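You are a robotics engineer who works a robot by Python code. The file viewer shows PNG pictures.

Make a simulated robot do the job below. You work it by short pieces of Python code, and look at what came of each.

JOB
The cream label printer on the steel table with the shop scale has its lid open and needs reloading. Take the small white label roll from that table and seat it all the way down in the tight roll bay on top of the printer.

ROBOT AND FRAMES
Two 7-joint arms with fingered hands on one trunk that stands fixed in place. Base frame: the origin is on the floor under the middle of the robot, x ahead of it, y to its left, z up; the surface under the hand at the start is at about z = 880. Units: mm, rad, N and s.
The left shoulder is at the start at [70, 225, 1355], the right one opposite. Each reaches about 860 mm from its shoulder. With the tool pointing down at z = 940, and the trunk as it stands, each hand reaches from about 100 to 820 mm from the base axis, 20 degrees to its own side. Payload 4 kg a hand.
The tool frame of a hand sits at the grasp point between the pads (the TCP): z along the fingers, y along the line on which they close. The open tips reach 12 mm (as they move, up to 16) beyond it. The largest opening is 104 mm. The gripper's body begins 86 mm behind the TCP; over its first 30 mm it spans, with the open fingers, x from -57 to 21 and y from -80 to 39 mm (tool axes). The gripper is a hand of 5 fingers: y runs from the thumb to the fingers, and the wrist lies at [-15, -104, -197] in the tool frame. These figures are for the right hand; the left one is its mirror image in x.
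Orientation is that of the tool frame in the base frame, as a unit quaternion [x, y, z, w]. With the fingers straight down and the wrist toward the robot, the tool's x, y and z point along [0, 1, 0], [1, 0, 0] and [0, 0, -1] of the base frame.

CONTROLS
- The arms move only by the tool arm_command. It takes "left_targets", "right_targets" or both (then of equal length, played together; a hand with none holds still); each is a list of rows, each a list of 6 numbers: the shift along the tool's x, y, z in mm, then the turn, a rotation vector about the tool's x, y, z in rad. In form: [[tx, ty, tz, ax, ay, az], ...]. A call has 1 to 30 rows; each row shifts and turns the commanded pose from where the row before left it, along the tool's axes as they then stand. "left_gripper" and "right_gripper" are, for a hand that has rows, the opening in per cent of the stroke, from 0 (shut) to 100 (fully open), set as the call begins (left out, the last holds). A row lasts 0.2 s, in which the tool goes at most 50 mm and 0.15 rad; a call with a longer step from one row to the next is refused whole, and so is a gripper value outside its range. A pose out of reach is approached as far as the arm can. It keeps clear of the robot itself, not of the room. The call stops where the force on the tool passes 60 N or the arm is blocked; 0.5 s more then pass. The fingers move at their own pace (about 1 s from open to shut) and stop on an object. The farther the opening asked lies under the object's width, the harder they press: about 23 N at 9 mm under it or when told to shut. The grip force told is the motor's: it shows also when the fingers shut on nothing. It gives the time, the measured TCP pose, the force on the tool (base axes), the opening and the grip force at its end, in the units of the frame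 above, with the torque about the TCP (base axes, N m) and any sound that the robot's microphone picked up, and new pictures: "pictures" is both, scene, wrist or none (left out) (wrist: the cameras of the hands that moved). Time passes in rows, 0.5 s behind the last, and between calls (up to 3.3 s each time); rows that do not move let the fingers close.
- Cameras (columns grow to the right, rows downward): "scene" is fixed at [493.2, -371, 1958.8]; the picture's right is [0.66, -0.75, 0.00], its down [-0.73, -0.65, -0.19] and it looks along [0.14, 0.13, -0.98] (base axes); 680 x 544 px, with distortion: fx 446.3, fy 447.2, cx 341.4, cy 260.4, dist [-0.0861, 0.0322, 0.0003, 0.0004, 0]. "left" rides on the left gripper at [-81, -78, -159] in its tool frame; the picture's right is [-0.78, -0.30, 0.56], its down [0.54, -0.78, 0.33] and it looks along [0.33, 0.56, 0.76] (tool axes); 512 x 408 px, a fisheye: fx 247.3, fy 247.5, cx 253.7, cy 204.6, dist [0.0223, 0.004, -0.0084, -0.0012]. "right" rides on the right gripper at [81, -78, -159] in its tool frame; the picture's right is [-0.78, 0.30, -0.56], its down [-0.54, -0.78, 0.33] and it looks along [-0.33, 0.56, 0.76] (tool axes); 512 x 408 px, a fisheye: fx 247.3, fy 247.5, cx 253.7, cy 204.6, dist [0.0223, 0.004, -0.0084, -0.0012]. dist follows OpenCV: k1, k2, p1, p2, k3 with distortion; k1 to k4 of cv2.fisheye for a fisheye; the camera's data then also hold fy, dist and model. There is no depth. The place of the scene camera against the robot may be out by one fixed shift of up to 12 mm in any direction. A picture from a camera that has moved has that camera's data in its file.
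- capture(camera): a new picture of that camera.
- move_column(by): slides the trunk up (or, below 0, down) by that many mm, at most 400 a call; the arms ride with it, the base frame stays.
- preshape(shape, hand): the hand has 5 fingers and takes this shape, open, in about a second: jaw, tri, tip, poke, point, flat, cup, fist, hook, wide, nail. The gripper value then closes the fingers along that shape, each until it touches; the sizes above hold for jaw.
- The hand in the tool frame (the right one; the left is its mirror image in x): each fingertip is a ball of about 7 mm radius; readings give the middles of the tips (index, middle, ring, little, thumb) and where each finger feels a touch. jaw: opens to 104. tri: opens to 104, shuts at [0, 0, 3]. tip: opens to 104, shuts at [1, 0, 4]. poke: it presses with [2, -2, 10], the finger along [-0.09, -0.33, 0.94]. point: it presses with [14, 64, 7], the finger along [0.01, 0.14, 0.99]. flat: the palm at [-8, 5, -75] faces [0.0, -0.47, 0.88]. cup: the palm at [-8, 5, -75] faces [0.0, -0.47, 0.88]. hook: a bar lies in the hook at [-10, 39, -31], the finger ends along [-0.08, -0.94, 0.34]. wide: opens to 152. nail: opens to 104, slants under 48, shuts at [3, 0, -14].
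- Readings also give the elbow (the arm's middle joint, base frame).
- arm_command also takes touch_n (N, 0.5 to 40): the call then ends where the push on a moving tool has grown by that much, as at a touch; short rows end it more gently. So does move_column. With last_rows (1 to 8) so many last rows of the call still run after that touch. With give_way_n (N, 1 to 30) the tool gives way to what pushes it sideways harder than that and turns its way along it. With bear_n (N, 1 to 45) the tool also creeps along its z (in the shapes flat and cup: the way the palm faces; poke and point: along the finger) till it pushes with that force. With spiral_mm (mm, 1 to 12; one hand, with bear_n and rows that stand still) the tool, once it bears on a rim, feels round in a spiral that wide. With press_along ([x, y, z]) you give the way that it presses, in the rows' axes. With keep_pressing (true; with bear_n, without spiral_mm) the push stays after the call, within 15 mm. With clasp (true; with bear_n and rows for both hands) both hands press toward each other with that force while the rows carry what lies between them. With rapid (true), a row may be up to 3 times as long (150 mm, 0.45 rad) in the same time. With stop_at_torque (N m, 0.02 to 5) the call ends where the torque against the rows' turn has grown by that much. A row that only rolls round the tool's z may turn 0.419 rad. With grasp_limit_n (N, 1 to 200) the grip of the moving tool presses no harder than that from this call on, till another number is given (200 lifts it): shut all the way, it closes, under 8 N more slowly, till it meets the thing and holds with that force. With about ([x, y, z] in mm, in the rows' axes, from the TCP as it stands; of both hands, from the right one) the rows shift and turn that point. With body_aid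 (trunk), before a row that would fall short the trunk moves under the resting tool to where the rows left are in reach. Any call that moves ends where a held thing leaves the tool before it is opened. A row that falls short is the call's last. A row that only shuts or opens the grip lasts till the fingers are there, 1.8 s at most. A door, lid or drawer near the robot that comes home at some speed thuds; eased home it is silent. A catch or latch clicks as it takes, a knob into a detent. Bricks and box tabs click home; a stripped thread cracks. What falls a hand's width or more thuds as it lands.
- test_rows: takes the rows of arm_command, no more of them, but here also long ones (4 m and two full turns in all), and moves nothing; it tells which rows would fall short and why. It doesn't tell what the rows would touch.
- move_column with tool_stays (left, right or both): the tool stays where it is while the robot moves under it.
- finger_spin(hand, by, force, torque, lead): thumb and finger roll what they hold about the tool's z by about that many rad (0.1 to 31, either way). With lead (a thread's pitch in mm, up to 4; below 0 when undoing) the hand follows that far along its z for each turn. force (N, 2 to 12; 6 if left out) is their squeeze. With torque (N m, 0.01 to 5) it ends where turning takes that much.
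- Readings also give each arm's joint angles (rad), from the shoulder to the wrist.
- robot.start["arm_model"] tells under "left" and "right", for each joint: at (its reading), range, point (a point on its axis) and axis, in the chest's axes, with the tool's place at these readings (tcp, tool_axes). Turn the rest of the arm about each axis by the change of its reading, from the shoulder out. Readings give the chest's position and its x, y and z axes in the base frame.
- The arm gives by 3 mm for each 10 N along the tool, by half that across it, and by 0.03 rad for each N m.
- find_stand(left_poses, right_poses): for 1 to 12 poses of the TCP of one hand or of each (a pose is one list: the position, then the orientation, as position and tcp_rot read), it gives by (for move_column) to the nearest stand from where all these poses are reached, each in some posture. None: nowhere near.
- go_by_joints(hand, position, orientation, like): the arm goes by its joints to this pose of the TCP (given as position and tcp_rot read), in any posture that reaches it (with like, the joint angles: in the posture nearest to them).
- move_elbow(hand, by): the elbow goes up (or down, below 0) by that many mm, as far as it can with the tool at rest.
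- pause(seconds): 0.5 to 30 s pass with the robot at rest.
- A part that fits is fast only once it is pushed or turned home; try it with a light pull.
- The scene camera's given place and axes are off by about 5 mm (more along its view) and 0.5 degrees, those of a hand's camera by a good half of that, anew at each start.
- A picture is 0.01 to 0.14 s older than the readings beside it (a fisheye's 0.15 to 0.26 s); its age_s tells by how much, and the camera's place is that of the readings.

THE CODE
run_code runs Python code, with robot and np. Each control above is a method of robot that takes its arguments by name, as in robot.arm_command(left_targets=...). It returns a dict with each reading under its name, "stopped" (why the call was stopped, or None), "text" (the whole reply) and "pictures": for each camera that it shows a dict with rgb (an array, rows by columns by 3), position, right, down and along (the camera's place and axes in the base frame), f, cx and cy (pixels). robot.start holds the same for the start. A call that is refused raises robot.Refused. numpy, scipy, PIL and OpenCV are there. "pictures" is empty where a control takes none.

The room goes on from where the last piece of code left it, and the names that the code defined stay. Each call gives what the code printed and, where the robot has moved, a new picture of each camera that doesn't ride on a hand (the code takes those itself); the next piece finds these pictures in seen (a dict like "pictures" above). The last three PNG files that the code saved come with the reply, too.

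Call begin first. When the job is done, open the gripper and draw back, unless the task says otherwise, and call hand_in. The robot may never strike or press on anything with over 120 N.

Request:
begin()

```text
The code runs in /workdir/runs/start0.
t: 0.0
left_position: [437.4, -59.3, 1213.5]
left_tcp_rot: [0.707, 0.707, 0.0, -0.001]
left_ft_force: [-0.1, -0.3, 0.8]
left_ft_torque: [-0.01, 0.0, 0.03]
left_opening: 103.5
left_grip_force: 0.1
left_shape: jaw
left_fingertips: [[-6.6, 58.0, 3.1], [10.4, 59.7, 4.2], [27.9, 59.8, 0.4], [43.0, 57.5, -18.1], [-0.8, -58.6, 1.7]]
left_joint angles: [1.878, 0.164, -1.653, 1.997, -1.93, 1.587, -1.295]
left_elbow: [383.6, 261.5, 1451.4]
right_position: [335.5, -376.3, 1260.0]
right_tcp_rot: [0.707, 0.708, 0.0, -0.001]
right_ft_force: [-0.4, -0.8, 0.2]
right_ft_torque: [0.01, -0.02, 0.02]
right_opening: 103.7
right_grip_force: 0.0
right_shape: jaw
right_fingertips: [[6.4, 58.1, 2.5], [-10.9, 59.4, 4.6], [-27.9, 58.8, -0.4], [-43.0, 56.8, -19.0], [0.4, -58.2, 1.8]]
right_joint angles: [1.079, 2.065, -0.775, 2.457, 1.655, -1.051, 0.574]
right_elbow: [-52.1, -522.2, 1435.7]
trunk travel left (down, up): [-850.0, 90.0]
chest position: [0.2, 0.1, 1355.1]
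chest axes: [[1.0, 0.0004, -0.0001], [-0.0004, 1.0, 0.0002], [0.0001, -0.0002, 1.0]]
at 0 s; pictures: scene
```

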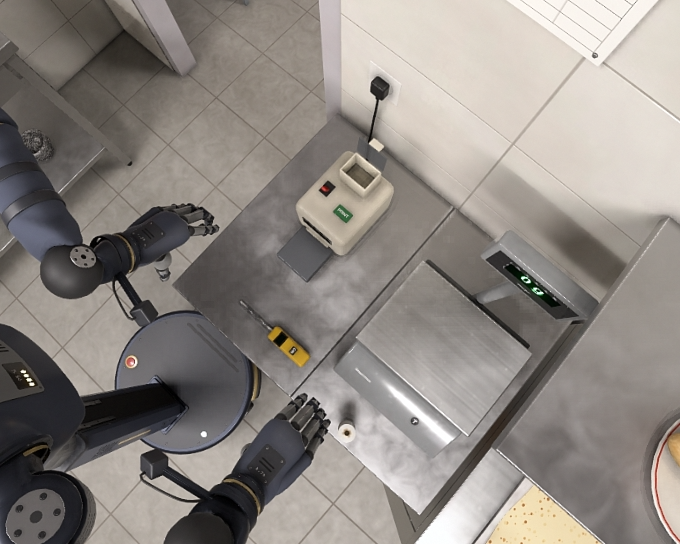

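```python
from PIL import Image
import cv2, json
print(robot.start.keys())
sc=robot.start['pictures']['scene']
print({k:v for k,v in sc.items() if k!='rgb'})
def save(a,name,scale=1,crop=None):
    im=Image.fromarray(np.asarray(a).astype(np.uint8))
    if crop: im=im.crop(crop)
    if scale!=1: im=im.resize((int(im.width*scale),int(im.height*scale)),Image.LANCZOS)
    im.save(name)
save(sc['rgb'],'a.png',4,(260,110,440,300))
L=robot.capture(camera='left'); R=robot.capture(camera='right')
print(L['text'])
save(np.hstack([L['pictures']['left']['rgb'],R['pictures']['right']['rgb']]),'b.png',1.5)
save(sc['rgb'],'c.png',6,(290,370,410,470))
print(robot.start['arm_model'])
```

```text
dict_keys(['stopped', 'text', 't', 'left_position', 'left_tcp_rot', 'left_ft_force', 'left_ft_torque', 'left_opening', 'left_grip_force', 'left_shape', 'left_fingertips', 'left_joint angles', 'left_elbow', 'right_position', 'right_tcp_rot', 'right_ft_force', 'right_ft_torque', 'right_opening', 'right_grip_force', 'right_shape', 'right_fingertips', 'right_joint angles', 'right_elbow', 'trunk travel left (down, up)', 'chest position', 'chest axes', 'pictures', 'arm_model'])
{'position': array([ 493.2, -371. , 1958.8]), 'right': array([ 0.6634, -0.7483,  0.    ]), 'down': array([-0.7346, -0.6513, -0.19  ]), 'along': array([ 0.1422,  0.1261, -0.9818]), 'f': 446.3, 'cx': 341.4, 'cy': 260.4, 'fy': 447.2, 'dist': array([-0.0861,  0.0322,  0.0003,  0.0004,  0.    ]), 'model': 'radial', 'age_s': 0.105}
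taken
{'left': {'at': [1.87797, 0.16354, -1.653, 1.99753, -1.93103, 1.5872, -1.29591], 'range': [[-1.15192, 2.96706], [-0.40143, 2.56563], [-2.56563, 2.56563], [0.03491, 2.51327], [-2.86234, 2.86234], [-2.00713, 2.00713], [-3.00197, 3.00197]], 'point': [[69.8, 155.2, 0.0], [69.8, 225.2, 0.0], [162.9, 241.4, 29.6], [383.7, 259.3, 98.0], [379.9, 158.6, 88.3], [332.3, -44.3, 56.7], [365.4, -44.3, 12.8]], 'axis': [[0.0, -1.0, 0.0002], [-0.3025, 0.0002, 0.9531], [-0.9404, -0.1628, -0.2985], [0.2888, 0.0808, -0.954], [0.2259, 0.9626, 0.1499], [0.7688, -0.2706, 0.5793], [-0.6018, -0.0002, 0.7986]], 'slides': [False, False, False, False, False, False, False], 'tcp': [436.8, -59.3, -140.6], 'tool_axes': [[-0.0008, 1.0, -0.0004], [1.0, 0.0008, 0.0], [0.0, -0.0004, -1.0]]}, 'right': {'at': [1.07914, 2.06525, -0.7751, 2.45673, 1.65405, -1.04999, 0.57439], 'range': [[-1.15192, 2.96706], [-0.40143, 2.56563], [-2.56563, 2.56563], [0.03491, 2.51327], [-2.86234, 2.86234], [-2.00713, 2.00713], [-3.00197, 3.00197]], 'point': [[69.8, -154.8, 0.1], [69.8, -224.8, 0.1], [28.4, -311.9, 22.3], [-50.7, -521.9, 80.9], [45.1, -491.4, 93.0], [230.7, -391.9, 101.7], [263.8, -391.9, 57.7]], 'axis': [[0.0, -1.0, 0.0002], [-0.4719, -0.0002, -0.8816], [-0.4184, -0.8802, 0.2241], [-0.2241, 0.3392, 0.9136], [0.8808, 0.4716, 0.041], [0.4342, -0.8393, 0.3272], [0.6019, 0.0001, -0.7985]], 'slides': [False, False, False, False, False, False, False], 'tcp': [335.2, -376.9, -95.6], 'tool_axes': [[-0.0003, 1.0, -0.0001], [1.0, 0.0003, 0.0001], [0.0001, -0.0001, -1.0]]}}
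at 0 s; pictures: a.png, b.png, c.png
```

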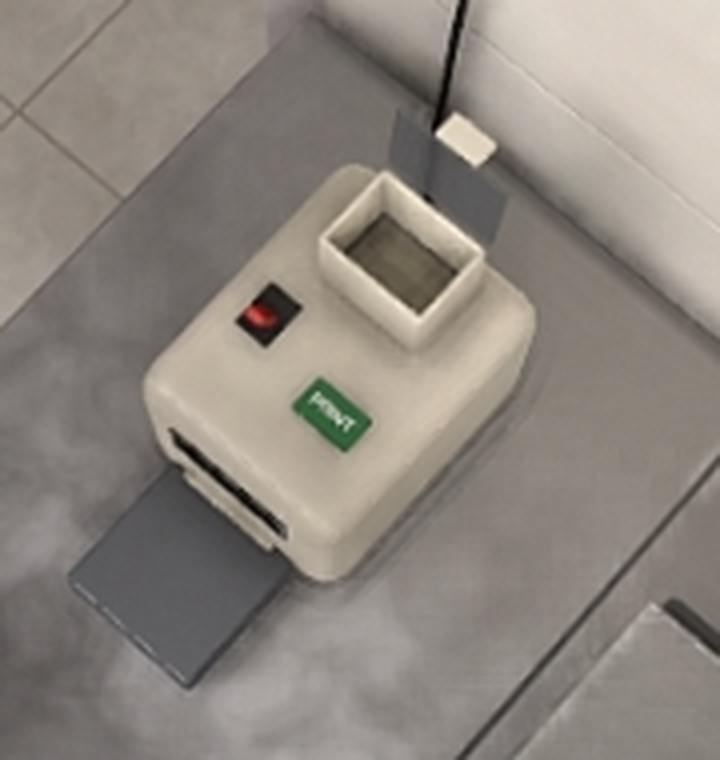

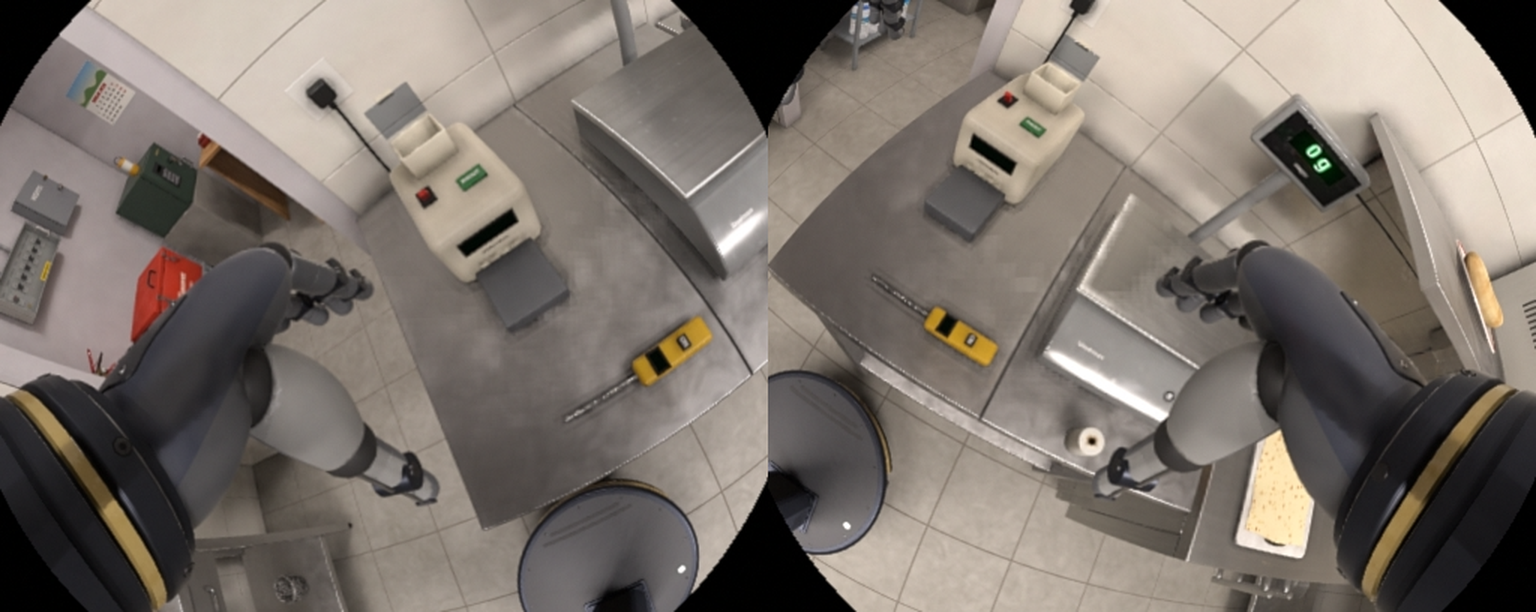

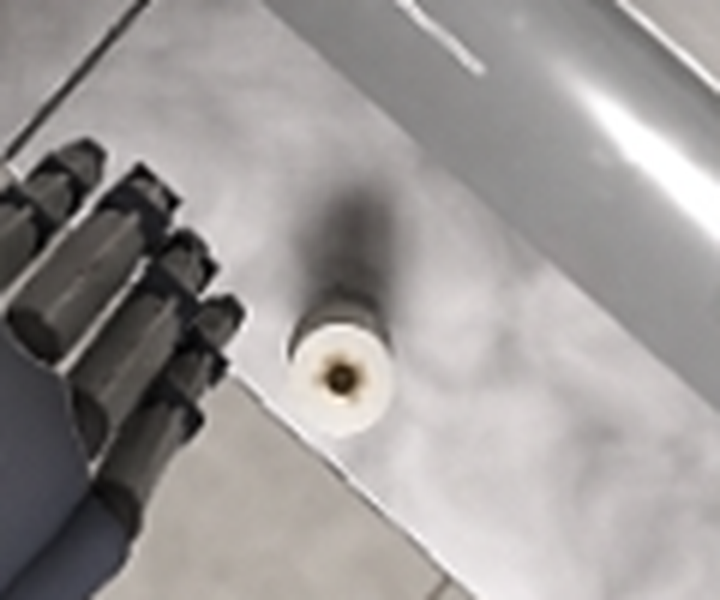

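```python
from scipy.spatial.transform import Rotation as Rot
def ray(p,u,v):
    K=np.array([[p['f'],0,p['cx']],[0,p.get('fy',p['f']),p['cy']],[0,0,1.]])
    pt=np.array([[[u,v]]],float)
    d=np.array(p['dist'],float)
    if p['model']=='radial': n=cv2.undistortPoints(pt,K,d)[0,0]
    else: n=cv2.fisheye.undistortPoints(pt,K,d[:4])[0,0]
    r=n[0]*np.array(p['right'])+n[1]*np.array(p['down'])+np.array(p['along'])
    return np.array(p['position'],float),r/np.linalg.norm(r)
def proj(p,X):
    X=np.atleast_2d(np.array(X,float))-np.array(p['position'])
    c=np.stack([X@p['right'],X@p['down'],X@p['along']],1)
    K=np.array([[p['f'],0,p['cx']],[0,p.get('fy',p['f']),p['cy']],[0,0,1.]])
    d=np.array(p['dist'],float)
    if p['model']=='radial': o=cv2.projectPoints(c[None],np.zeros(3),np.zeros(3),K,d)[0]
    else: o=cv2.fisheye.projectPoints(c[None],np.zeros(3),np.zeros(3),K,d[:4])[0]
    return o.reshape(-1,2)
def onz(p,u,v,z):
    o,r=ray(p,u,v); return o+r*(z-o[2])/r[2]
def tri(obs):
    A=np.zeros((3,3));b=np.zeros(3);rs=[]
    for p,u,v in obs:
        o,r=ray(p,u,v);M=np.eye(3)-np.outer(r,r);A+=M;b+=M@o;rs.append((o,M))
    X=np.linalg.solve(A,b)
    return X,[round(float(np.linalg.norm(M@(X-o))),1) for o,M in rs]
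np.set_printoptions(precision=1,suppress=True)
l0=L['pictures']['left'];r0=R['pictures']['right']
print({k:v for k,v in r0.items() if k!='rgb'})
def crop(p,box,s,name=None):
    im=Image.fromarray(np.asarray(p['rgb']).astype(np.uint8)).crop(box)
    im=im.resize((im.width*s,im.height*s),Image.BICUBIC)
    if name: im.save(name)
    return im
crop(l0,(230,40,330,140),8,'a.png');crop(r0,(140,10,240,110),8,'b.png');crop(r0,(180,260,250,330),8,'c.png')
print('roll top',tri([(sc,290+342/6-.5,370+378/6-.5),(r0,(1092-768)/1.5,441/1.5)]))
```

```text
{'position': array([ 256.9, -296.7, 1418.4]), 'right': array([ 0.3, -0.8,  0.6]), 'down': array([-0.8, -0.5, -0.3]), 'along': array([ 0.6, -0.3, -0.8]), 'f': 247.3, 'cx': 253.7, 'cy': 204.6, 'fy': 247.5, 'dist': array([ 0.,  0., -0., -0.]), 'model': 'fisheye', 'age_s': 0.225}
roll top (array([ 361.8, -502.2,  933.4]), [1.4, 1.4])
at 0 s; pictures: a.png, b.png, c.png
```

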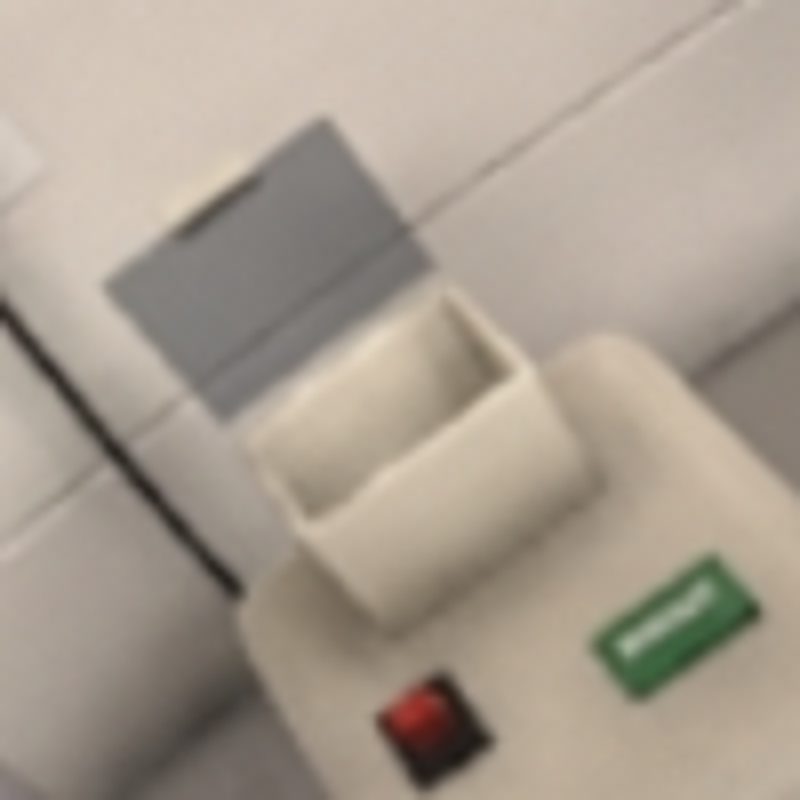

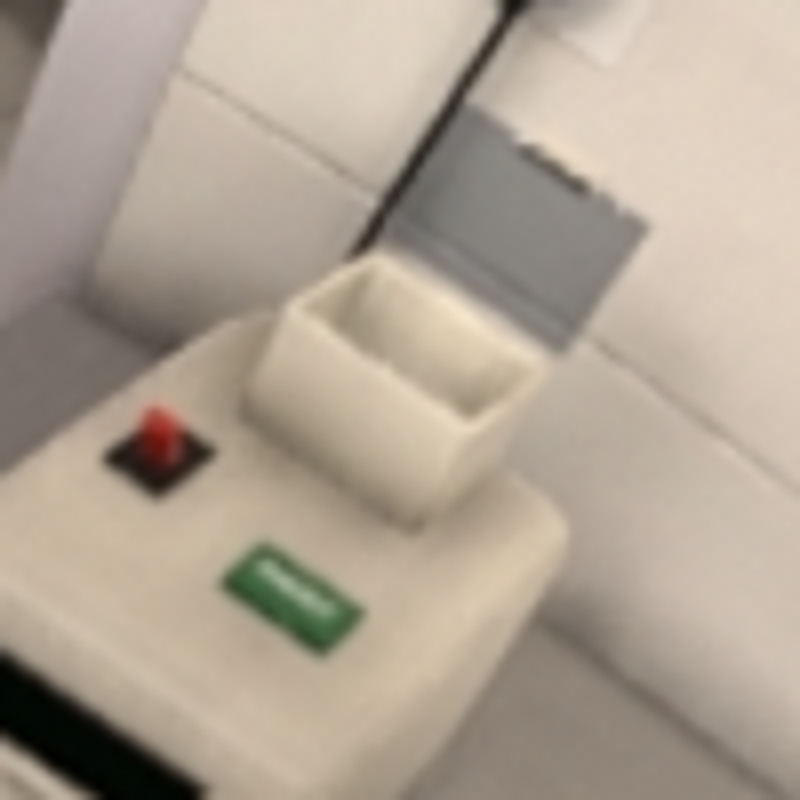

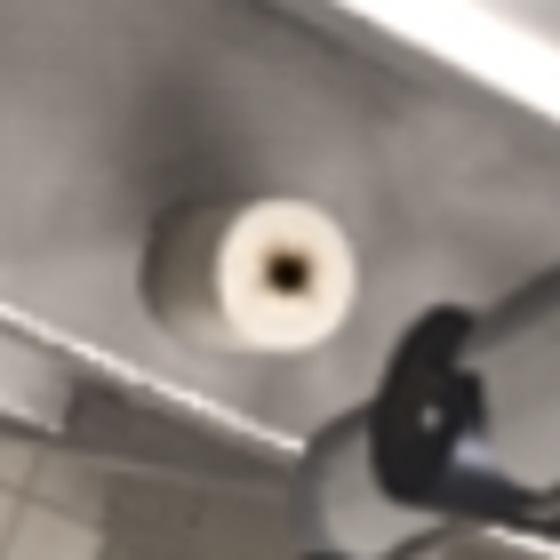

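```python
def cp(box,s,x,y): return box[0]+x/s-.5, box[1]+y/s-.5
bs=(260,110);bl=(230,40);br=(140,10)
cs={'farL':[(386,171),(245,441),(376,251)],'farR':[(485,253),(449,282),(548,365)],'nearR':[(418,323),(532,365),(465,432)],'nearL':[(320,237),(300,530),(286,305)]}
C={}
for k,v in cs.items():
    C[k],e=tri([(sc,*cp(bs,4,*v[0])),(l0,*cp(bl,8,*v[1])),(r0,*cp(br,8,*v[2]))]);print(k,C[k],e)
for a,b in [('farL','farR'),('nearL','nearR'),('farL','nearL'),('farR','nearR')]: print(a,b,np.linalg.norm(C[a]-C[b]),C[b]-C[a])
print('base nearL',tri([(l0,*cp(bl,8,390,637)),(r0,*cp(br,8,243,400))]))
print('base nearR',tri([(l0,*cp(bl,8,605,485)),(r0,*cp(br,8,418,528)),(sc,*cp(bs,4,414,352))]))
print('lid L',tri([(l0,*cp(bl,8,103,287)),(r0,*cp(br,8,468,103)),(sc,*cp(bs,4,399,108))]))
print('lid R',tri([(l0,*cp(bl,8,325,116)),(r0,*cp(br,8,650,228)),(sc,*cp(bs,4,508,196))]))
print('print',tri([(l0,*cp(bl,8,675,628)),(r0,*cp(br,8,294,598)),(sc,*cp(bs,4,332,414))]))
print('switch',tri([(l0,*cp(bl,8,415,700)),(r0,*cp(br,8,158,415)),(sc,*cp(bs,4,258,315))]))
for x,y in [(218,275),(356,275),(287,198),(287,352)]: print(onz(r0,*cp((180,260),8,x,y),935))
for x,y in [(289,378),(396,378),(342,322),(342,436)]: print(onz(sc,*cp((290,370),6,x,y),935))
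print('table corner',tri([(sc,173,285),(l0,484/1.5,528/1.5)]))
print('seam',tri([(sc,293,396),(r0,(981-768)/1.5,418/1.5),(l0,752/1.5,375/1.5)]))
```

```text
farL [ 825.  -114.7 1057. ] [5.8, 5.8, 1.1]
farR [ 824.6 -185.7 1058.5] [6.1, 5.5, 1.2]
nearR [ 770.9 -185.4 1057.6] [5.3, 5.1, 0.8]
nearL [ 772.4 -113.7 1058.2] [5.7, 6.3, 0.8]
farL farR 71.08125084033935 [ -0.4 -71.1   1.5]
nearL nearR 71.7591692122873 [ -1.4 -71.7  -0.6]
farL nearL 52.68113755923468 [-52.7   1.    1.2]
farR nearR 53.72645074741788 [-53.7   0.3  -0.9]
base nearL (array([ 791.6, -106.8, 1000.1]), [2.0, 2.0])
base nearR (array([ 770.9, -185.7, 1013.3]), [6.4, 2.4, 5.8])
lid L (array([ 833.7, -113.9, 1117.1]), [6.6, 1.6, 5.4])
lid R (array([ 834.7, -186.5, 1116.4]), [6.0, 0.8, 5.6])
print (array([ 714.4, -175. , 1010. ]), [5.9, 1.6, 5.5])
switch (array([ 723. , -110.7, 1033.5]), [4.9, 1.6, 6.5])
[ 353.7 -480.9  935. ]
[ 370.2 -517.5  935. ]
[ 380.8 -490.9  935. ]
[ 343.  -506.8  935. ]
[ 348.1 -488.5  935. ]
[ 374.2 -517.9  935. ]
[ 376.  -489.9  935. ]
[ 345.7 -516.7  935. ]
table corner (array([327.7,  42.2, 884.7]), [6.1, 6.1])
seam (array([ 327.7, -358.8,  849.1]), [2.8, 4.3, 4.4])
at 0 s; pictures: none, as the robot has not moved
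```

```python
def rr(x,y): return (r0,(x-768)/1.5,y/1.5)
def ll(x,y): return (l0,x/1.5,y/1.5)
print('platter farL',tri([(sc,427,261),rr(1131,195),ll(573,101)]))
print('platter nearL',tri([(sc,356,338),rr(1078,290),ll(688,194)]))
print('scale frontL',tri([(sc,334,370),rr(1043,354),ll(724,272)]))
print('display',tri([(sc,526,281),rr(1320,160)]))
print('display L',tri([(sc,481,256),rr(1252,134)]))
print('plug',tri([(sc,379,87),ll(321,93)]))
print('thermo',tri([(sc,293,350),rr(971,341),ll(684,342)]))
print('thermo tip',tri([(sc,241,301),rr(873,277),ll(565,419)]))
print('tray',tri([(sc,277,254),rr(925,205),ll(510,330)]),tri([(sc,307,282),rr(969,240),ll(568,291)]))
print('counter far',tri([(sc,668,216),rr(1374,115)]))
for uv in [(173,285),(293,396),(420,513),(455,207),(335,115)]: print(uv,onz(sc,*uv,880))
print(onz(sc,497,449,1100),onz(sc,497,449,1200))

ST=dict(robot.start)
def upd(r):
    for k,v in r.items():
        if k not in('pictures',): ST[k]=v
    return r
def pose(h): return np.array(ST[h+'_position'],float),Rot.from_quat(ST[h+'_tcp_rot'])
def rows_to(p0,R0,p1,R1,step=40,astep=0.13,n=None):
    rv=(R0.inv()*R1).as_rotvec()
    if n is None: n=int(max(1,np.ceil(np.linalg.norm(p1-p0)/step),np.ceil(np.linalg.norm(rv)/astep)))
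    rows=[]
    for i in range(n):
        Ri=R0*Rot.from_rotvec(rv*i/n)
        rows.append([float(x) for x in list(Ri.inv().apply((p1-p0)/n))+list(rv/n)])
    return rows
def show(h):
    p,R_=pose(h)
    print(h,'t',ST['t'],'p',p,'axes',np.round(R_.as_matrix().T,3).tolist(),'F',ST[h+'_ft_force'],'T',ST[h+'_ft_torque'],'open',ST[h+'_opening'],'grip',ST[h+'_grip_force'],'elbow',ST[h+'_elbow'],'q',ST[h+'_joint angles'],'stopped',ST['stopped'])
def go(h,p1=None,R1=None,step=40,astep=0.13,grip=None,verbose=True,**kw):
    p0,R0=pose(h)
    p1=p0 if p1 is None else np.array(p1,float); R1=R0 if R1 is None else R1
    rows=rows_to(p0,R0,p1,R1,step,astep)
    while rows:
        a={h+'_targets':rows[:30]}; rows=rows[30:]
        if grip is not None: a[h+'_gripper']=grip
        r=upd(robot.arm_command(**a,**kw))
        if r['stopped']: break
    if verbose: show(h)
    return r
def test(h,wps):
    p0,R0=pose(h);rows=[]
    for p,R_ in wps:
        p=np.array(p,float);rows+=rows_to(p0,R0,p,R_,step=200,astep=0.6);p0,R0=p,R_
    print(robot.test_rows(**{h+'_targets':rows})['text'])
def cap(c): return robot.capture(camera=c)['pictures'][c]
def Raxes(y,z):
    z=np.array(z,float);z/=np.linalg.norm(z);y=np.array(y,float);y-=z*(y@z);y/=np.linalg.norm(y)
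    return Rot.from_matrix(np.stack([np.cross(y,z),y,z],1))
def Rtilt(ydir,deg): # pinch along base y, fingers leaning forward by deg
    a=np.radians(deg);return Raxes([0,ydir,0],[np.sin(a),0,-np.cos(a)])
for yd in (1,-1):
  for d in (20,30,40,50):
    print(yd,d,robot.find_stand(right_poses=[[798,-150,1065]+list(Rtilt(yd,d).as_quat()),[798,-150,1130]+list(Rtilt(yd,d).as_quat())])['text'])
```

```text
platter farL (array([ 768.5, -383.5,  966.4]), [7.3, 3.2, 4.6])
platter nearL (array([ 531. , -379.4,  977.7]), [4.1, 1.5, 2.7])
scale frontL (array([ 448.1, -389.4,  900.6]), [7.4, 4.4, 5.5])
display (array([ 761.4, -528.6, 1265.3]), [5.3, 5.3])
display L (array([ 767.5, -445.8, 1212.4]), [4.1, 4.1])
plug (array([ 933.3,  -78.6, 1142. ]), [5.6, 5.6])
thermo (array([ 413.4, -288.5,  886.1]), [2.9, 2.8, 2.7])
thermo tip (array([ 413.9, -110.1,  874.1]), [5.1, 2.8, 5.1])
tray (array([ 556.9, -101.1,  886. ]), [3.2, 2.9, 4.4]) (array([ 556.9, -199. ,  879.4]), [6.8, 1.7, 5.6])
counter far (array([ 948.4, -607.4, 1353.4]), [0.3, 0.3])
(173, 285) [327.8  37.5 880. ]
(293, 396) [ 332.3 -361.9  880. ]
(420, 513) [ 331.  -753.5  880. ]
(455, 207) [ 943.7 -356.7  880. ]
(335, 115) [931.6  40.5 880. ]
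[ 543.1 -711.7 1100. ] [ 537.3 -672.1 1200. ]
1 20 by: None
1 30 by: None
1 40 by: None
1 50 by: -100.0
-1 20 by: None
-1 30 by: None
-1 40 by: None
-1 50 by: -100.0
at 0 s; pictures: scene
```

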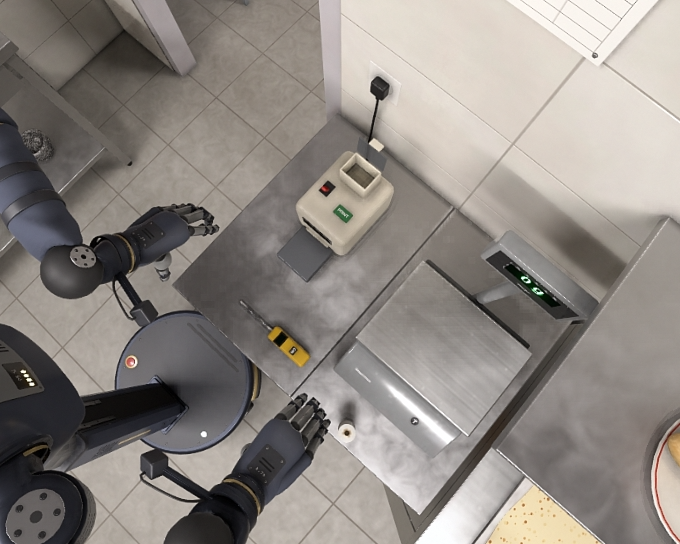

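```python
from scipy.optimize import least_squares
AM=robot.start['arm_model']
def fk(h,q,chest_z=1355.1):
    m=AM[h];Rm=np.eye(3);t=np.zeros(3);pts=[]
    for i in range(7):
        a=np.array(m['axis'][i]);p=np.array(m['point'][i]);pts.append(Rm@p+t)
        Ri=Rot.from_rotvec(a/np.linalg.norm(a)*(q[i]-m['at'][i])).as_matrix()
        t=Rm@(p-Ri@p)+t;Rm=Rm@Ri
    c=np.array([0,0,chest_z])
    return Rm@np.array(m['tcp'])+t+c,Rm@np.array(m['tool_axes']).T,np.array(pts)+c
def ik(h,p,R_,chest_z=1355.1,q0=None,tries=12,seed=0):
    rg=np.array(AM[h]['range']);rs=np.random.RandomState(seed);out=[]
    def f(q):
        a,b,_=fk(h,q,chest_z);return np.r_[a-p,200*Rot.from_matrix(b@R_.as_matrix().T).as_rotvec()]
    for k in range(tries):
        s=np.clip(q0,rg[:,0]+.03,rg[:,1]-.03) if (k==0 and q0 is not None) else rs.uniform(rg[:,0]+.1,rg[:,1]-.1)
        r=least_squares(f,s,bounds=(rg[:,0]+.02,rg[:,1]-.02),max_nfev=60)
        out.append((np.linalg.norm(r.fun),r.x,fk(h,r.x,chest_z)[2][3]))
    return out
rg=np.array(AM['right']['range']);rs=np.random.RandomState(0)
print(max(np.linalg.norm(fk('right',[1,1,0,q4,0,0,0])[2][5]-np.array([69.8,-224.8,1355.1])) for q4 in np.linspace(.035,1,20)))
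for h in('right','left'):
 for yd in (1,-1):
  for d in (30,40,45,50,60,70):
    print(h,yd,d,robot.find_stand(**{h+'_poses':[[798,-150,1065]+list(Rtilt(yd,d).as_quat())]})['text'])
for d in (0,10,20,30,45):
    a=np.radians(d);R_=Raxes([1,0,0.01],[np.sin(a),0,-np.cos(a)])
    print('fwd',d,robot.find_stand(right_poses=[[798,-150,1065]+list(R_.as_quat())])['text'])
for s in ('tip','tri','nail','poke','jaw'):
    r=upd(robot.preshape(shape=s,hand='right'));print(s,r['right_fingertips'],r['right_opening'])
```

```text
641.2707277139348
right 1 30 by: None
right 1 40 by: None
right 1 45 by: -100.0
right 1 50 by: -100.0
right 1 60 by: -100.0
right 1 70 by: -200.0
right -1 30 by: None
right -1 40 by: None
right -1 45 by: -100.0
right -1 50 by: -100.0
right -1 60 by: -200.0
right -1 70 by: -200.0
left 1 30 by: None
left 1 40 by: None
left 1 45 by: None
left 1 50 by: None
left 1 60 by: None
left 1 70 by: None
left -1 30 by: None
left -1 40 by: None
left -1 45 by: None
left -1 50 by: None
left -1 60 by: None
left -1 70 by: None
fwd 0 by: None
fwd 10 by: -100.0
fwd 20 by: -100.0
fwd 30 by: -100.0
fwd 45 by: -200.0
tip [[0.1, 58.0, 2.9], [-9.4, -4.2, -42.3], [-24.7, -7.4, -49.8], [-36.6, -9.7, -55.7], [0.4, -58.2, 1.8]] 103.3
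tri [[8.1, 59.3, 2.9], [-7.8, 51.6, 5.1], [-24.6, -7.4, -55.3], [-36.7, -8.1, -60.7], [0.4, -58.2, 1.8]] 98.2
nail [[0.2, 57.5, 2.1], [-9.6, -2.5, -44.3], [-24.6, -7.4, -55.3], [-36.7, -8.1, -60.7], [-0.3, -59.7, 1.6]] 103.8
poke [[1.6, 4.4, 5.9], [-9.2, -2.6, -42.1], [-25.8, -7.2, -50.9], [-37.9, -9.1, -55.7], [11.0, -1.2, -37.8]] 0.0
jaw [[5.8, 56.0, 4.9], [-11.4, 51.7, 4.1], [-27.9, 52.0, 0.7], [-44.6, 47.1, -14.3], [0.5, -55.1, 3.0]] 91.9
at 5 s; pictures: scene
```

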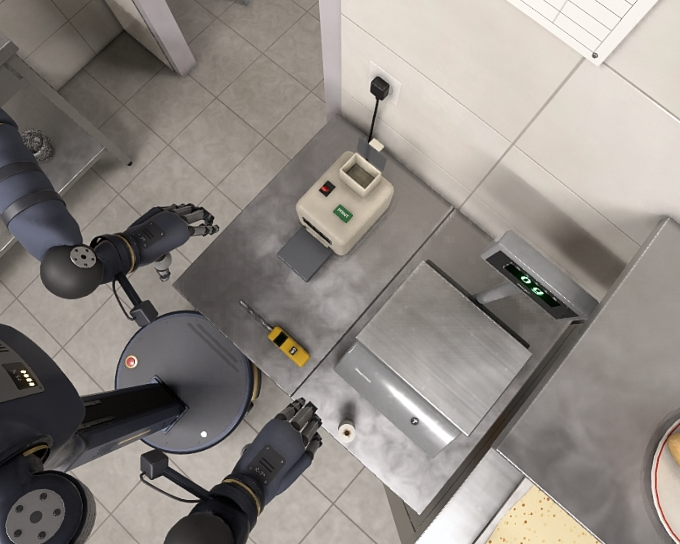

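```python
Rdown=Raxes([1,0,0],[0,0,-1])
test('left',[([480,200,1280],Rdown)])
go('left',[480,200,1280],Rdown)
upd(robot.preshape(shape='tip',hand='right'))
go('right',[420,-330,1300],Rdown)
upd(robot.move_column(by=-80));show('right');show('left');print(ST['chest position'])
Rins=Rtilt(-1,50)
test('right',[([560,-250,1230],Rtilt(-1,40)),([740,-170,1170],Rins),([798,-150,1130],Rins),([798,-150,1065],Rins)])
test('right',[([560,-250,1230],Rtilt(1,40)),([740,-170,1170],Rtilt(1,50)),([798,-150,1130],Rtilt(1,50)),([798,-150,1065],Rtilt(1,50))])
```

```text
every row is in reach
left fingertips at the last pose, as now bent (base frame): [[537.0, 194.0, 1278.0], [538.0, 211.0, 1277.0], [539.0, 228.0, 1281.0], [536.0, 243.0, 1299.0], [420.0, 200.0, 1278.0]]
left t 9.2 p [ 479.   200.2 1278. ] axes [[0.0, 1.0, 0.001], [1.0, 0.0, -0.001], [-0.001, 0.001, -1.0]] F [0.3, -0.2, 0.5] T [0.02, 0.0, 0.02] open 103.8 grip 0.1 elbow [248.5, 495.7, 1431.3] q [1.988, 1.012, -1.609, 2.194, -1.806, 1.452, -1.944] stopped None
right t 12.0 p [ 421.6 -332.1 1300.2] axes [[-0.001, 1.0, 0.001], [1.0, 0.001, -0.001], [-0.001, 0.001, -1.0]] F [0.4, -0.1, -0.3] T [0.03, 0.03, -0.02] open 95.8 grip 0.0 elbow [143.2, -547.2, 1332.8] q [1.056, 1.367, -0.449, 2.26, 1.408, -1.667, 0.768] stopped None
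right t 13.5 p [ 421.4 -331.3 1219.3] axes [[-0.001, 1.0, 0.001], [1.0, 0.001, -0.001], [-0.001, 0.001, -1.0]] F [0.7, 0.2, -0.3] T [-0.01, 0.03, 0.0] open 95.8 grip 0.0 elbow [146.8, -544.7, 1255.3] q [1.035, 1.361, -0.429, 2.262, 1.401, -1.669, 0.766] stopped None
left t 13.5 p [ 479.2  199.8 1198.1] axes [[0.0, 1.0, 0.001], [1.0, 0.0, -0.001], [-0.001, 0.001, -1.0]] F [0.5, -0.4, -0.1] T [0.01, 0.03, 0.02] open 103.8 grip 0.0 elbow [246.2, 492.5, 1352.7] q [1.97, 1.012, -1.602, 2.199, -1.819, 1.456, -1.937] stopped None
[0.8, 0.4, 1277.7]
every row is in reach
right fingertips at the last pose, as now bent (base frame): [[801.0, -208.0, 1065.0], [756.0, -147.0, 1089.0], [740.0, -143.0, 1082.0], [728.0, -142.0, 1077.0], [799.0, -91.0, 1065.0]]
every row is in reach
right fingertips at the last pose, as now bent (base frame): [[800.0, -94.0, 1063.0], [768.0, -154.0, 1103.0], [772.0, -157.0, 1121.0], [774.0, -158.0, 1133.0], [799.0, -211.0, 1066.0]]
at 13 s; pictures: scene
```

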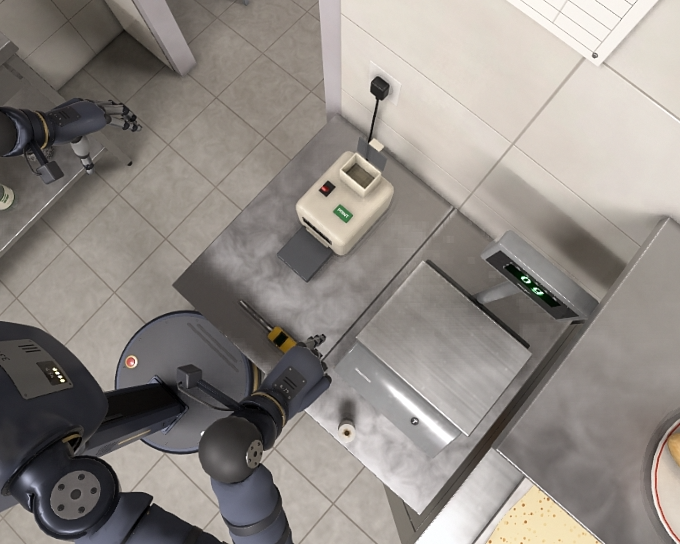

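```python
go('right',[560,-250,1230],Rtilt(-1,40),grip=100)
go('right',[730,-170,1170],Rins)
upd(robot.pause(seconds=0.5))
v1=cap('right');save(v1['rgb'],'a.png',2)
go('right',[770,-150,1125],Rins)
upd(robot.pause(seconds=0.5))
v2=cap('right');save(v2['rgb'],'b.png',2)
```

```text
right t 19.2 p [ 557.8 -249.7 1232.1] axes [[0.76, 0.001, 0.649], [-0.001, -1.0, 0.004], [0.649, -0.004, -0.76]] F [-0.2, -0.7, -0.5] T [0.01, 0.05, 0.01] open 95.8 grip 0.0 elbow [314.1, -435.4, 1362.7] q [1.93, 0.75, -1.677, 2.033, 1.026, -2.018, 2.882] stopped None
right t 21.3 p [ 731.4 -169.6 1168.8] axes [[0.647, -0.007, 0.762], [-0.004, -1.0, -0.006], [0.762, 0.001, -0.648]] F [0.0, 0.0, 0.6] T [-0.01, -0.01, 0.01] open 95.8 grip 0.0 elbow [384.8, -312.9, 1320.8] q [1.744, 0.321, -1.801, 1.335, 0.773, -1.667, 2.885] stopped None
right t 23.4 p [ 769.5 -150.7 1123.3] axes [[0.641, 0.007, 0.768], [0.004, -1.0, 0.006], [0.768, -0.001, -0.641]] F [0.0, 0.3, 0.7] T [-0.05, 0.0, -0.02] open 95.8 grip 0.0 elbow [397.9, -267.1, 1282.8] q [1.609, 0.195, -1.775, 1.087, 0.663, -1.562, 2.845] stopped None
at 24 s; pictures: scene, a.png, b.png
```

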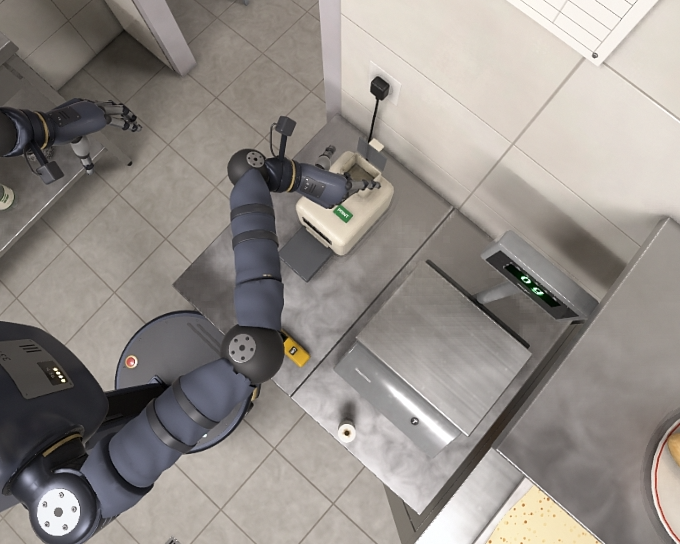

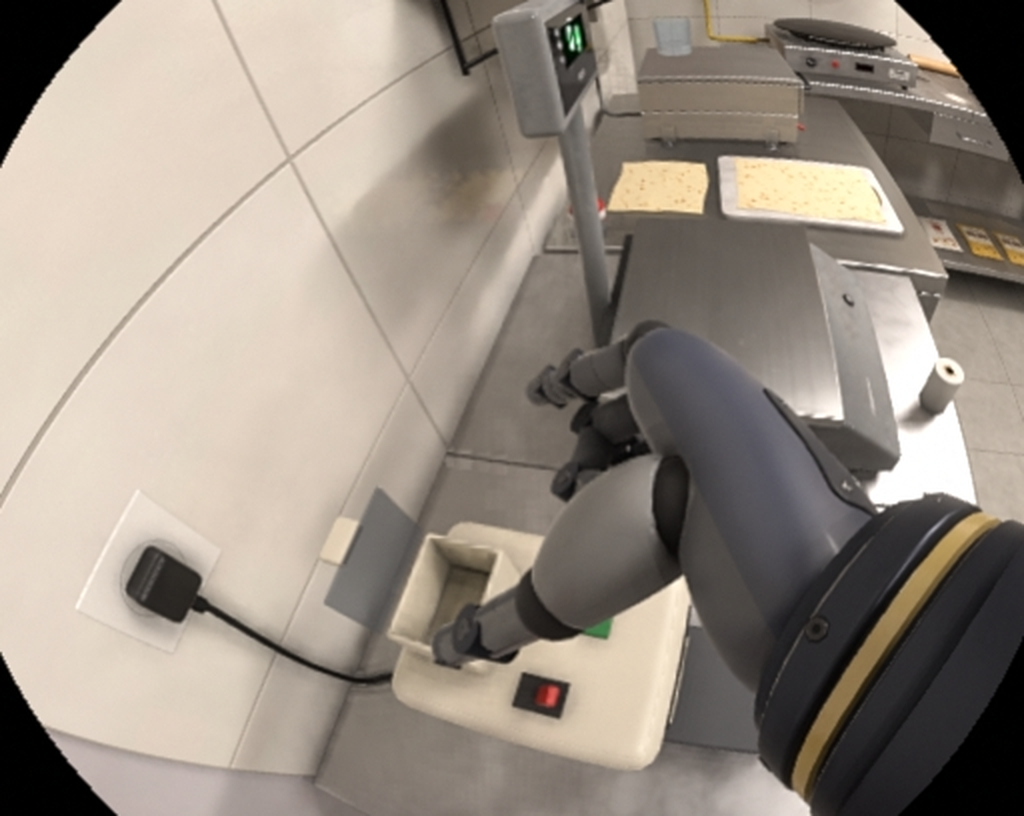

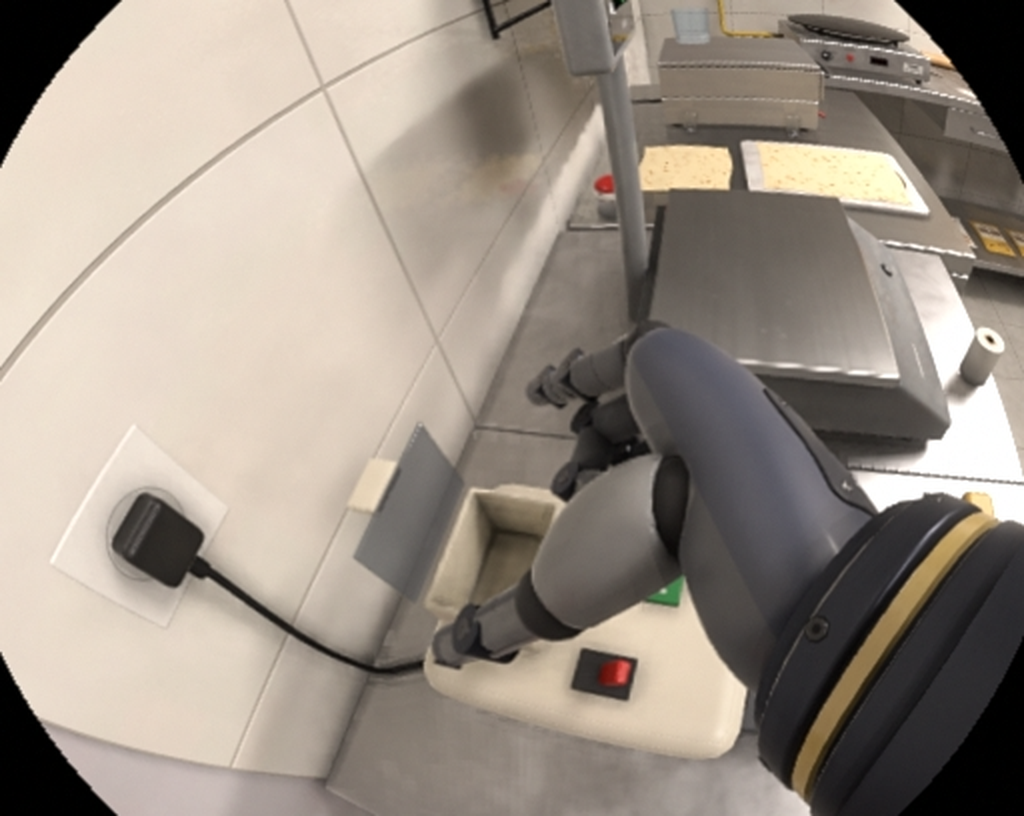

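```python
go('right',[730,-150,1115],Rins)
upd(robot.pause(seconds=0.5)); v3=cap('right')
go('right',[740,-235,1110],Rins)
upd(robot.pause(seconds=0.5)); v4=cap('right')
go('right',[725,-90,1110],Rins)
upd(robot.pause(seconds=0.5)); v5=cap('right')
def cropat(p,X,half,s,name=None):
    u,v=proj(p,X)[0];box=(int(u-half),int(v-half),int(u-half)+2*half,int(v-half)+2*half)
    print('box',box,'s',s);return crop(p,box,s,name),box
B={}
for n,p in zip('abc',(v3,v4,v5)): _,B[n]=cropat(p,[798,-150,1055],64,8,n+'.png')
```

```text
right t 26.8 p [ 731.4 -150.4 1116.1] axes [[0.645, -0.003, 0.764], [-0.004, -1.0, 0.0], [0.764, -0.003, -0.645]] F [-0.4, 0.2, 1.2] T [0.03, 0.02, 0.0] open 95.8 grip 0.1 elbow [393.0, -295.8, 1283.7] q [1.604, 0.274, -1.759, 1.302, 0.653, -1.681, 2.934] stopped None
right t 29.0 p [ 738.7 -234.7 1110.7] axes [[0.645, 0.004, 0.764], [0.004, -1.0, 0.002], [0.764, 0.002, -0.645]] F [-0.3, 0.3, -0.3] T [-0.02, 0.03, -0.02] open 95.8 grip 0.1 elbow [372.7, -355.8, 1272.3] q [1.592, 0.473, -1.737, 1.379, 0.599, -1.583, 2.852] stopped None
right t 30.8 p [ 724.1  -90.7 1110.7] axes [[0.644, -0.006, 0.765], [-0.008, -1.0, -0.002], [0.765, -0.005, -0.644]] F [0.0, -0.1, 0.3] T [0.01, 0.02, -0.02] open 95.8 grip 0.1 elbow [399.5, -242.7, 1264.3] q [1.552, 0.124, -1.695, 1.196, 0.609, -1.745, 2.93] stopped None
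box (141, 203, 269, 331) s 8
box (117, 277, 245, 405) s 8
box (155, 155, 283, 283) s 8
at 31 s; pictures: scene, a.png, b.png, c.png
```

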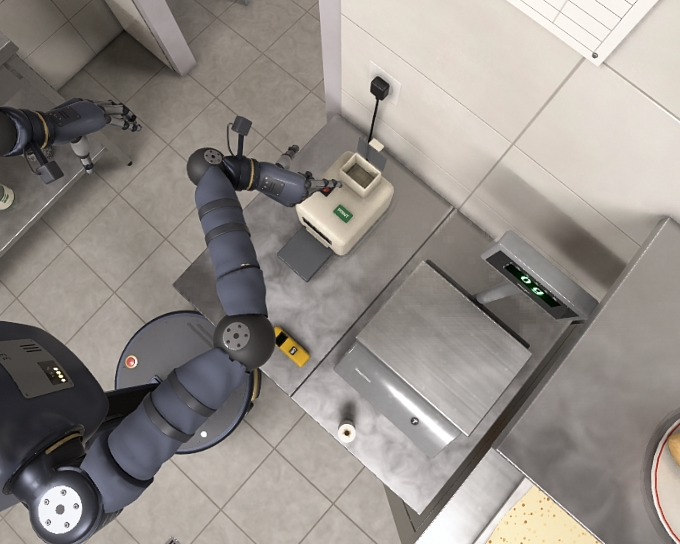

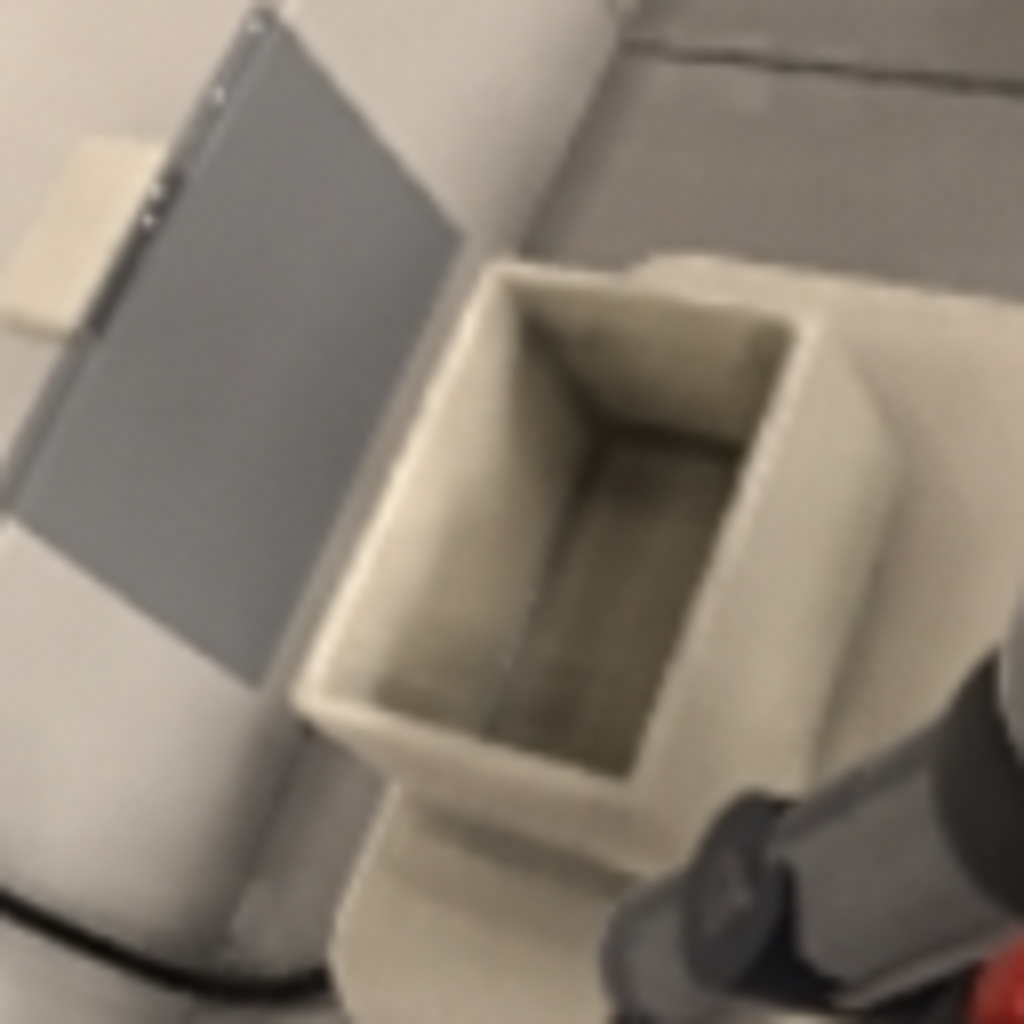

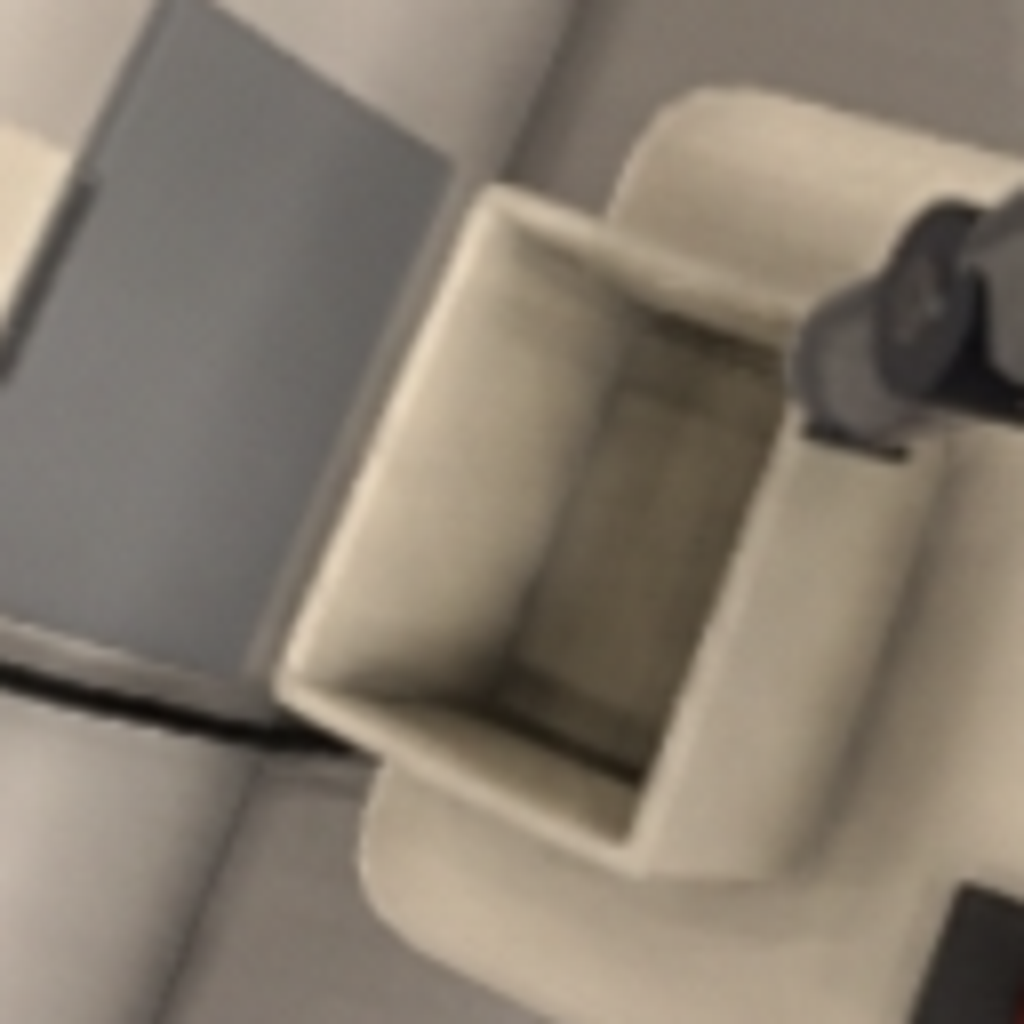

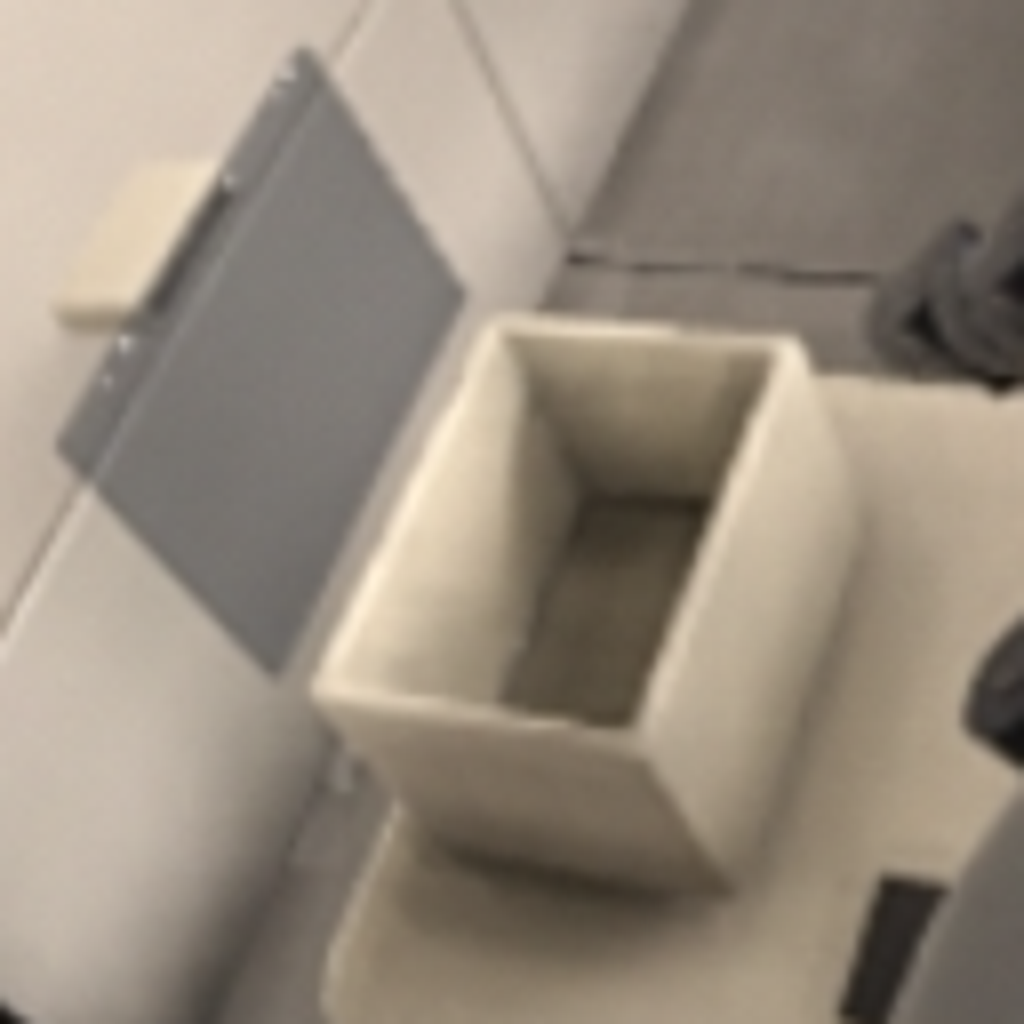

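```python
V={'a':v3,'b':v4,'c':v5}
def T(**k): return tri([(V[n],*cp(B[n],8,*xy)) for n,xy in k.items()])
P={}
P['o farR']=T(a=(488,258),b=(486,181),c=(492,313))
P['o farL']=T(a=(290,703),b=(272,692),c=(311,694))
P['o nearL']=T(a=(645,805),b=(641,878),c=(648,752))
P['o nearR']=T(a=(822,313),c=(802,335))
P['i farR']=T(a=(503,279),b=(503,215),c=(505,332))
P['i farL']=T(a=(322,693),b=(303,680),c=(338,684))
P['i nearL']=T(a=(630,779),b=(626,845),c=(634,727))
P['i nearR']=T(a=(795,323),c=(775,346))
P['floor farR']=T(a=(603,425),b=(618,385),c=(585,495))
P['lid botR']=T(a=(467,235),b=(455,163),c=(468,295))
P['lid botL']=T(a=(258,692),b=(238,684),c=(278,679))
P['lid topR']=T(a=(265,5),c=(303,43))
P['lid topL']=T(a=(-5,505),c=(55,450))
P['base nearR']=T(a=(905,460),b=(947,440),c=(865,520))
for k,v in P.items(): print(k,*v)
```

```text
o farR [ 821.2 -188.9 1055.3] [0.6, 0.7, 0.9]
o farL [ 821.3 -115.7 1054.5] [0.4, 0.7, 0.8]
o nearL [ 765.7 -116.1 1055.4] [0.1, 0.9, 0.9]
o nearR [ 763.5 -185.8 1060.1] [0.5, 0.5]
i farR [ 817.1 -185.6 1055. ] [0.3, 0.4, 0.7]
i farL [ 818.6 -118.9 1052.9] [0.5, 0.9, 0.7]
i nearL [ 768.6 -118.9 1056. ] [0.4, 0.8, 0.8]
i nearR [ 767.6 -184.4 1058.6] [0.3, 0.3]
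floor farR [ 804.6 -172.6 1032.5] [2.3, 1.0, 1.7]
lid botR [ 823.8 -189.4 1059.4] [0.2, 0.7, 0.5]
lid botL [ 824.2 -115.  1058.5] [0.4, 0.3, 0.3]
lid topR [ 825.7 -186.  1118. ] [0.2, 0.2]
lid topL [ 829.4 -114.3 1114.2] [0.4, 0.4]
base nearR [ 760.7 -180.6 1022.4] [2.2, 1.8, 1.9]
at 31 s; pictures: none, as the robot has not moved
```

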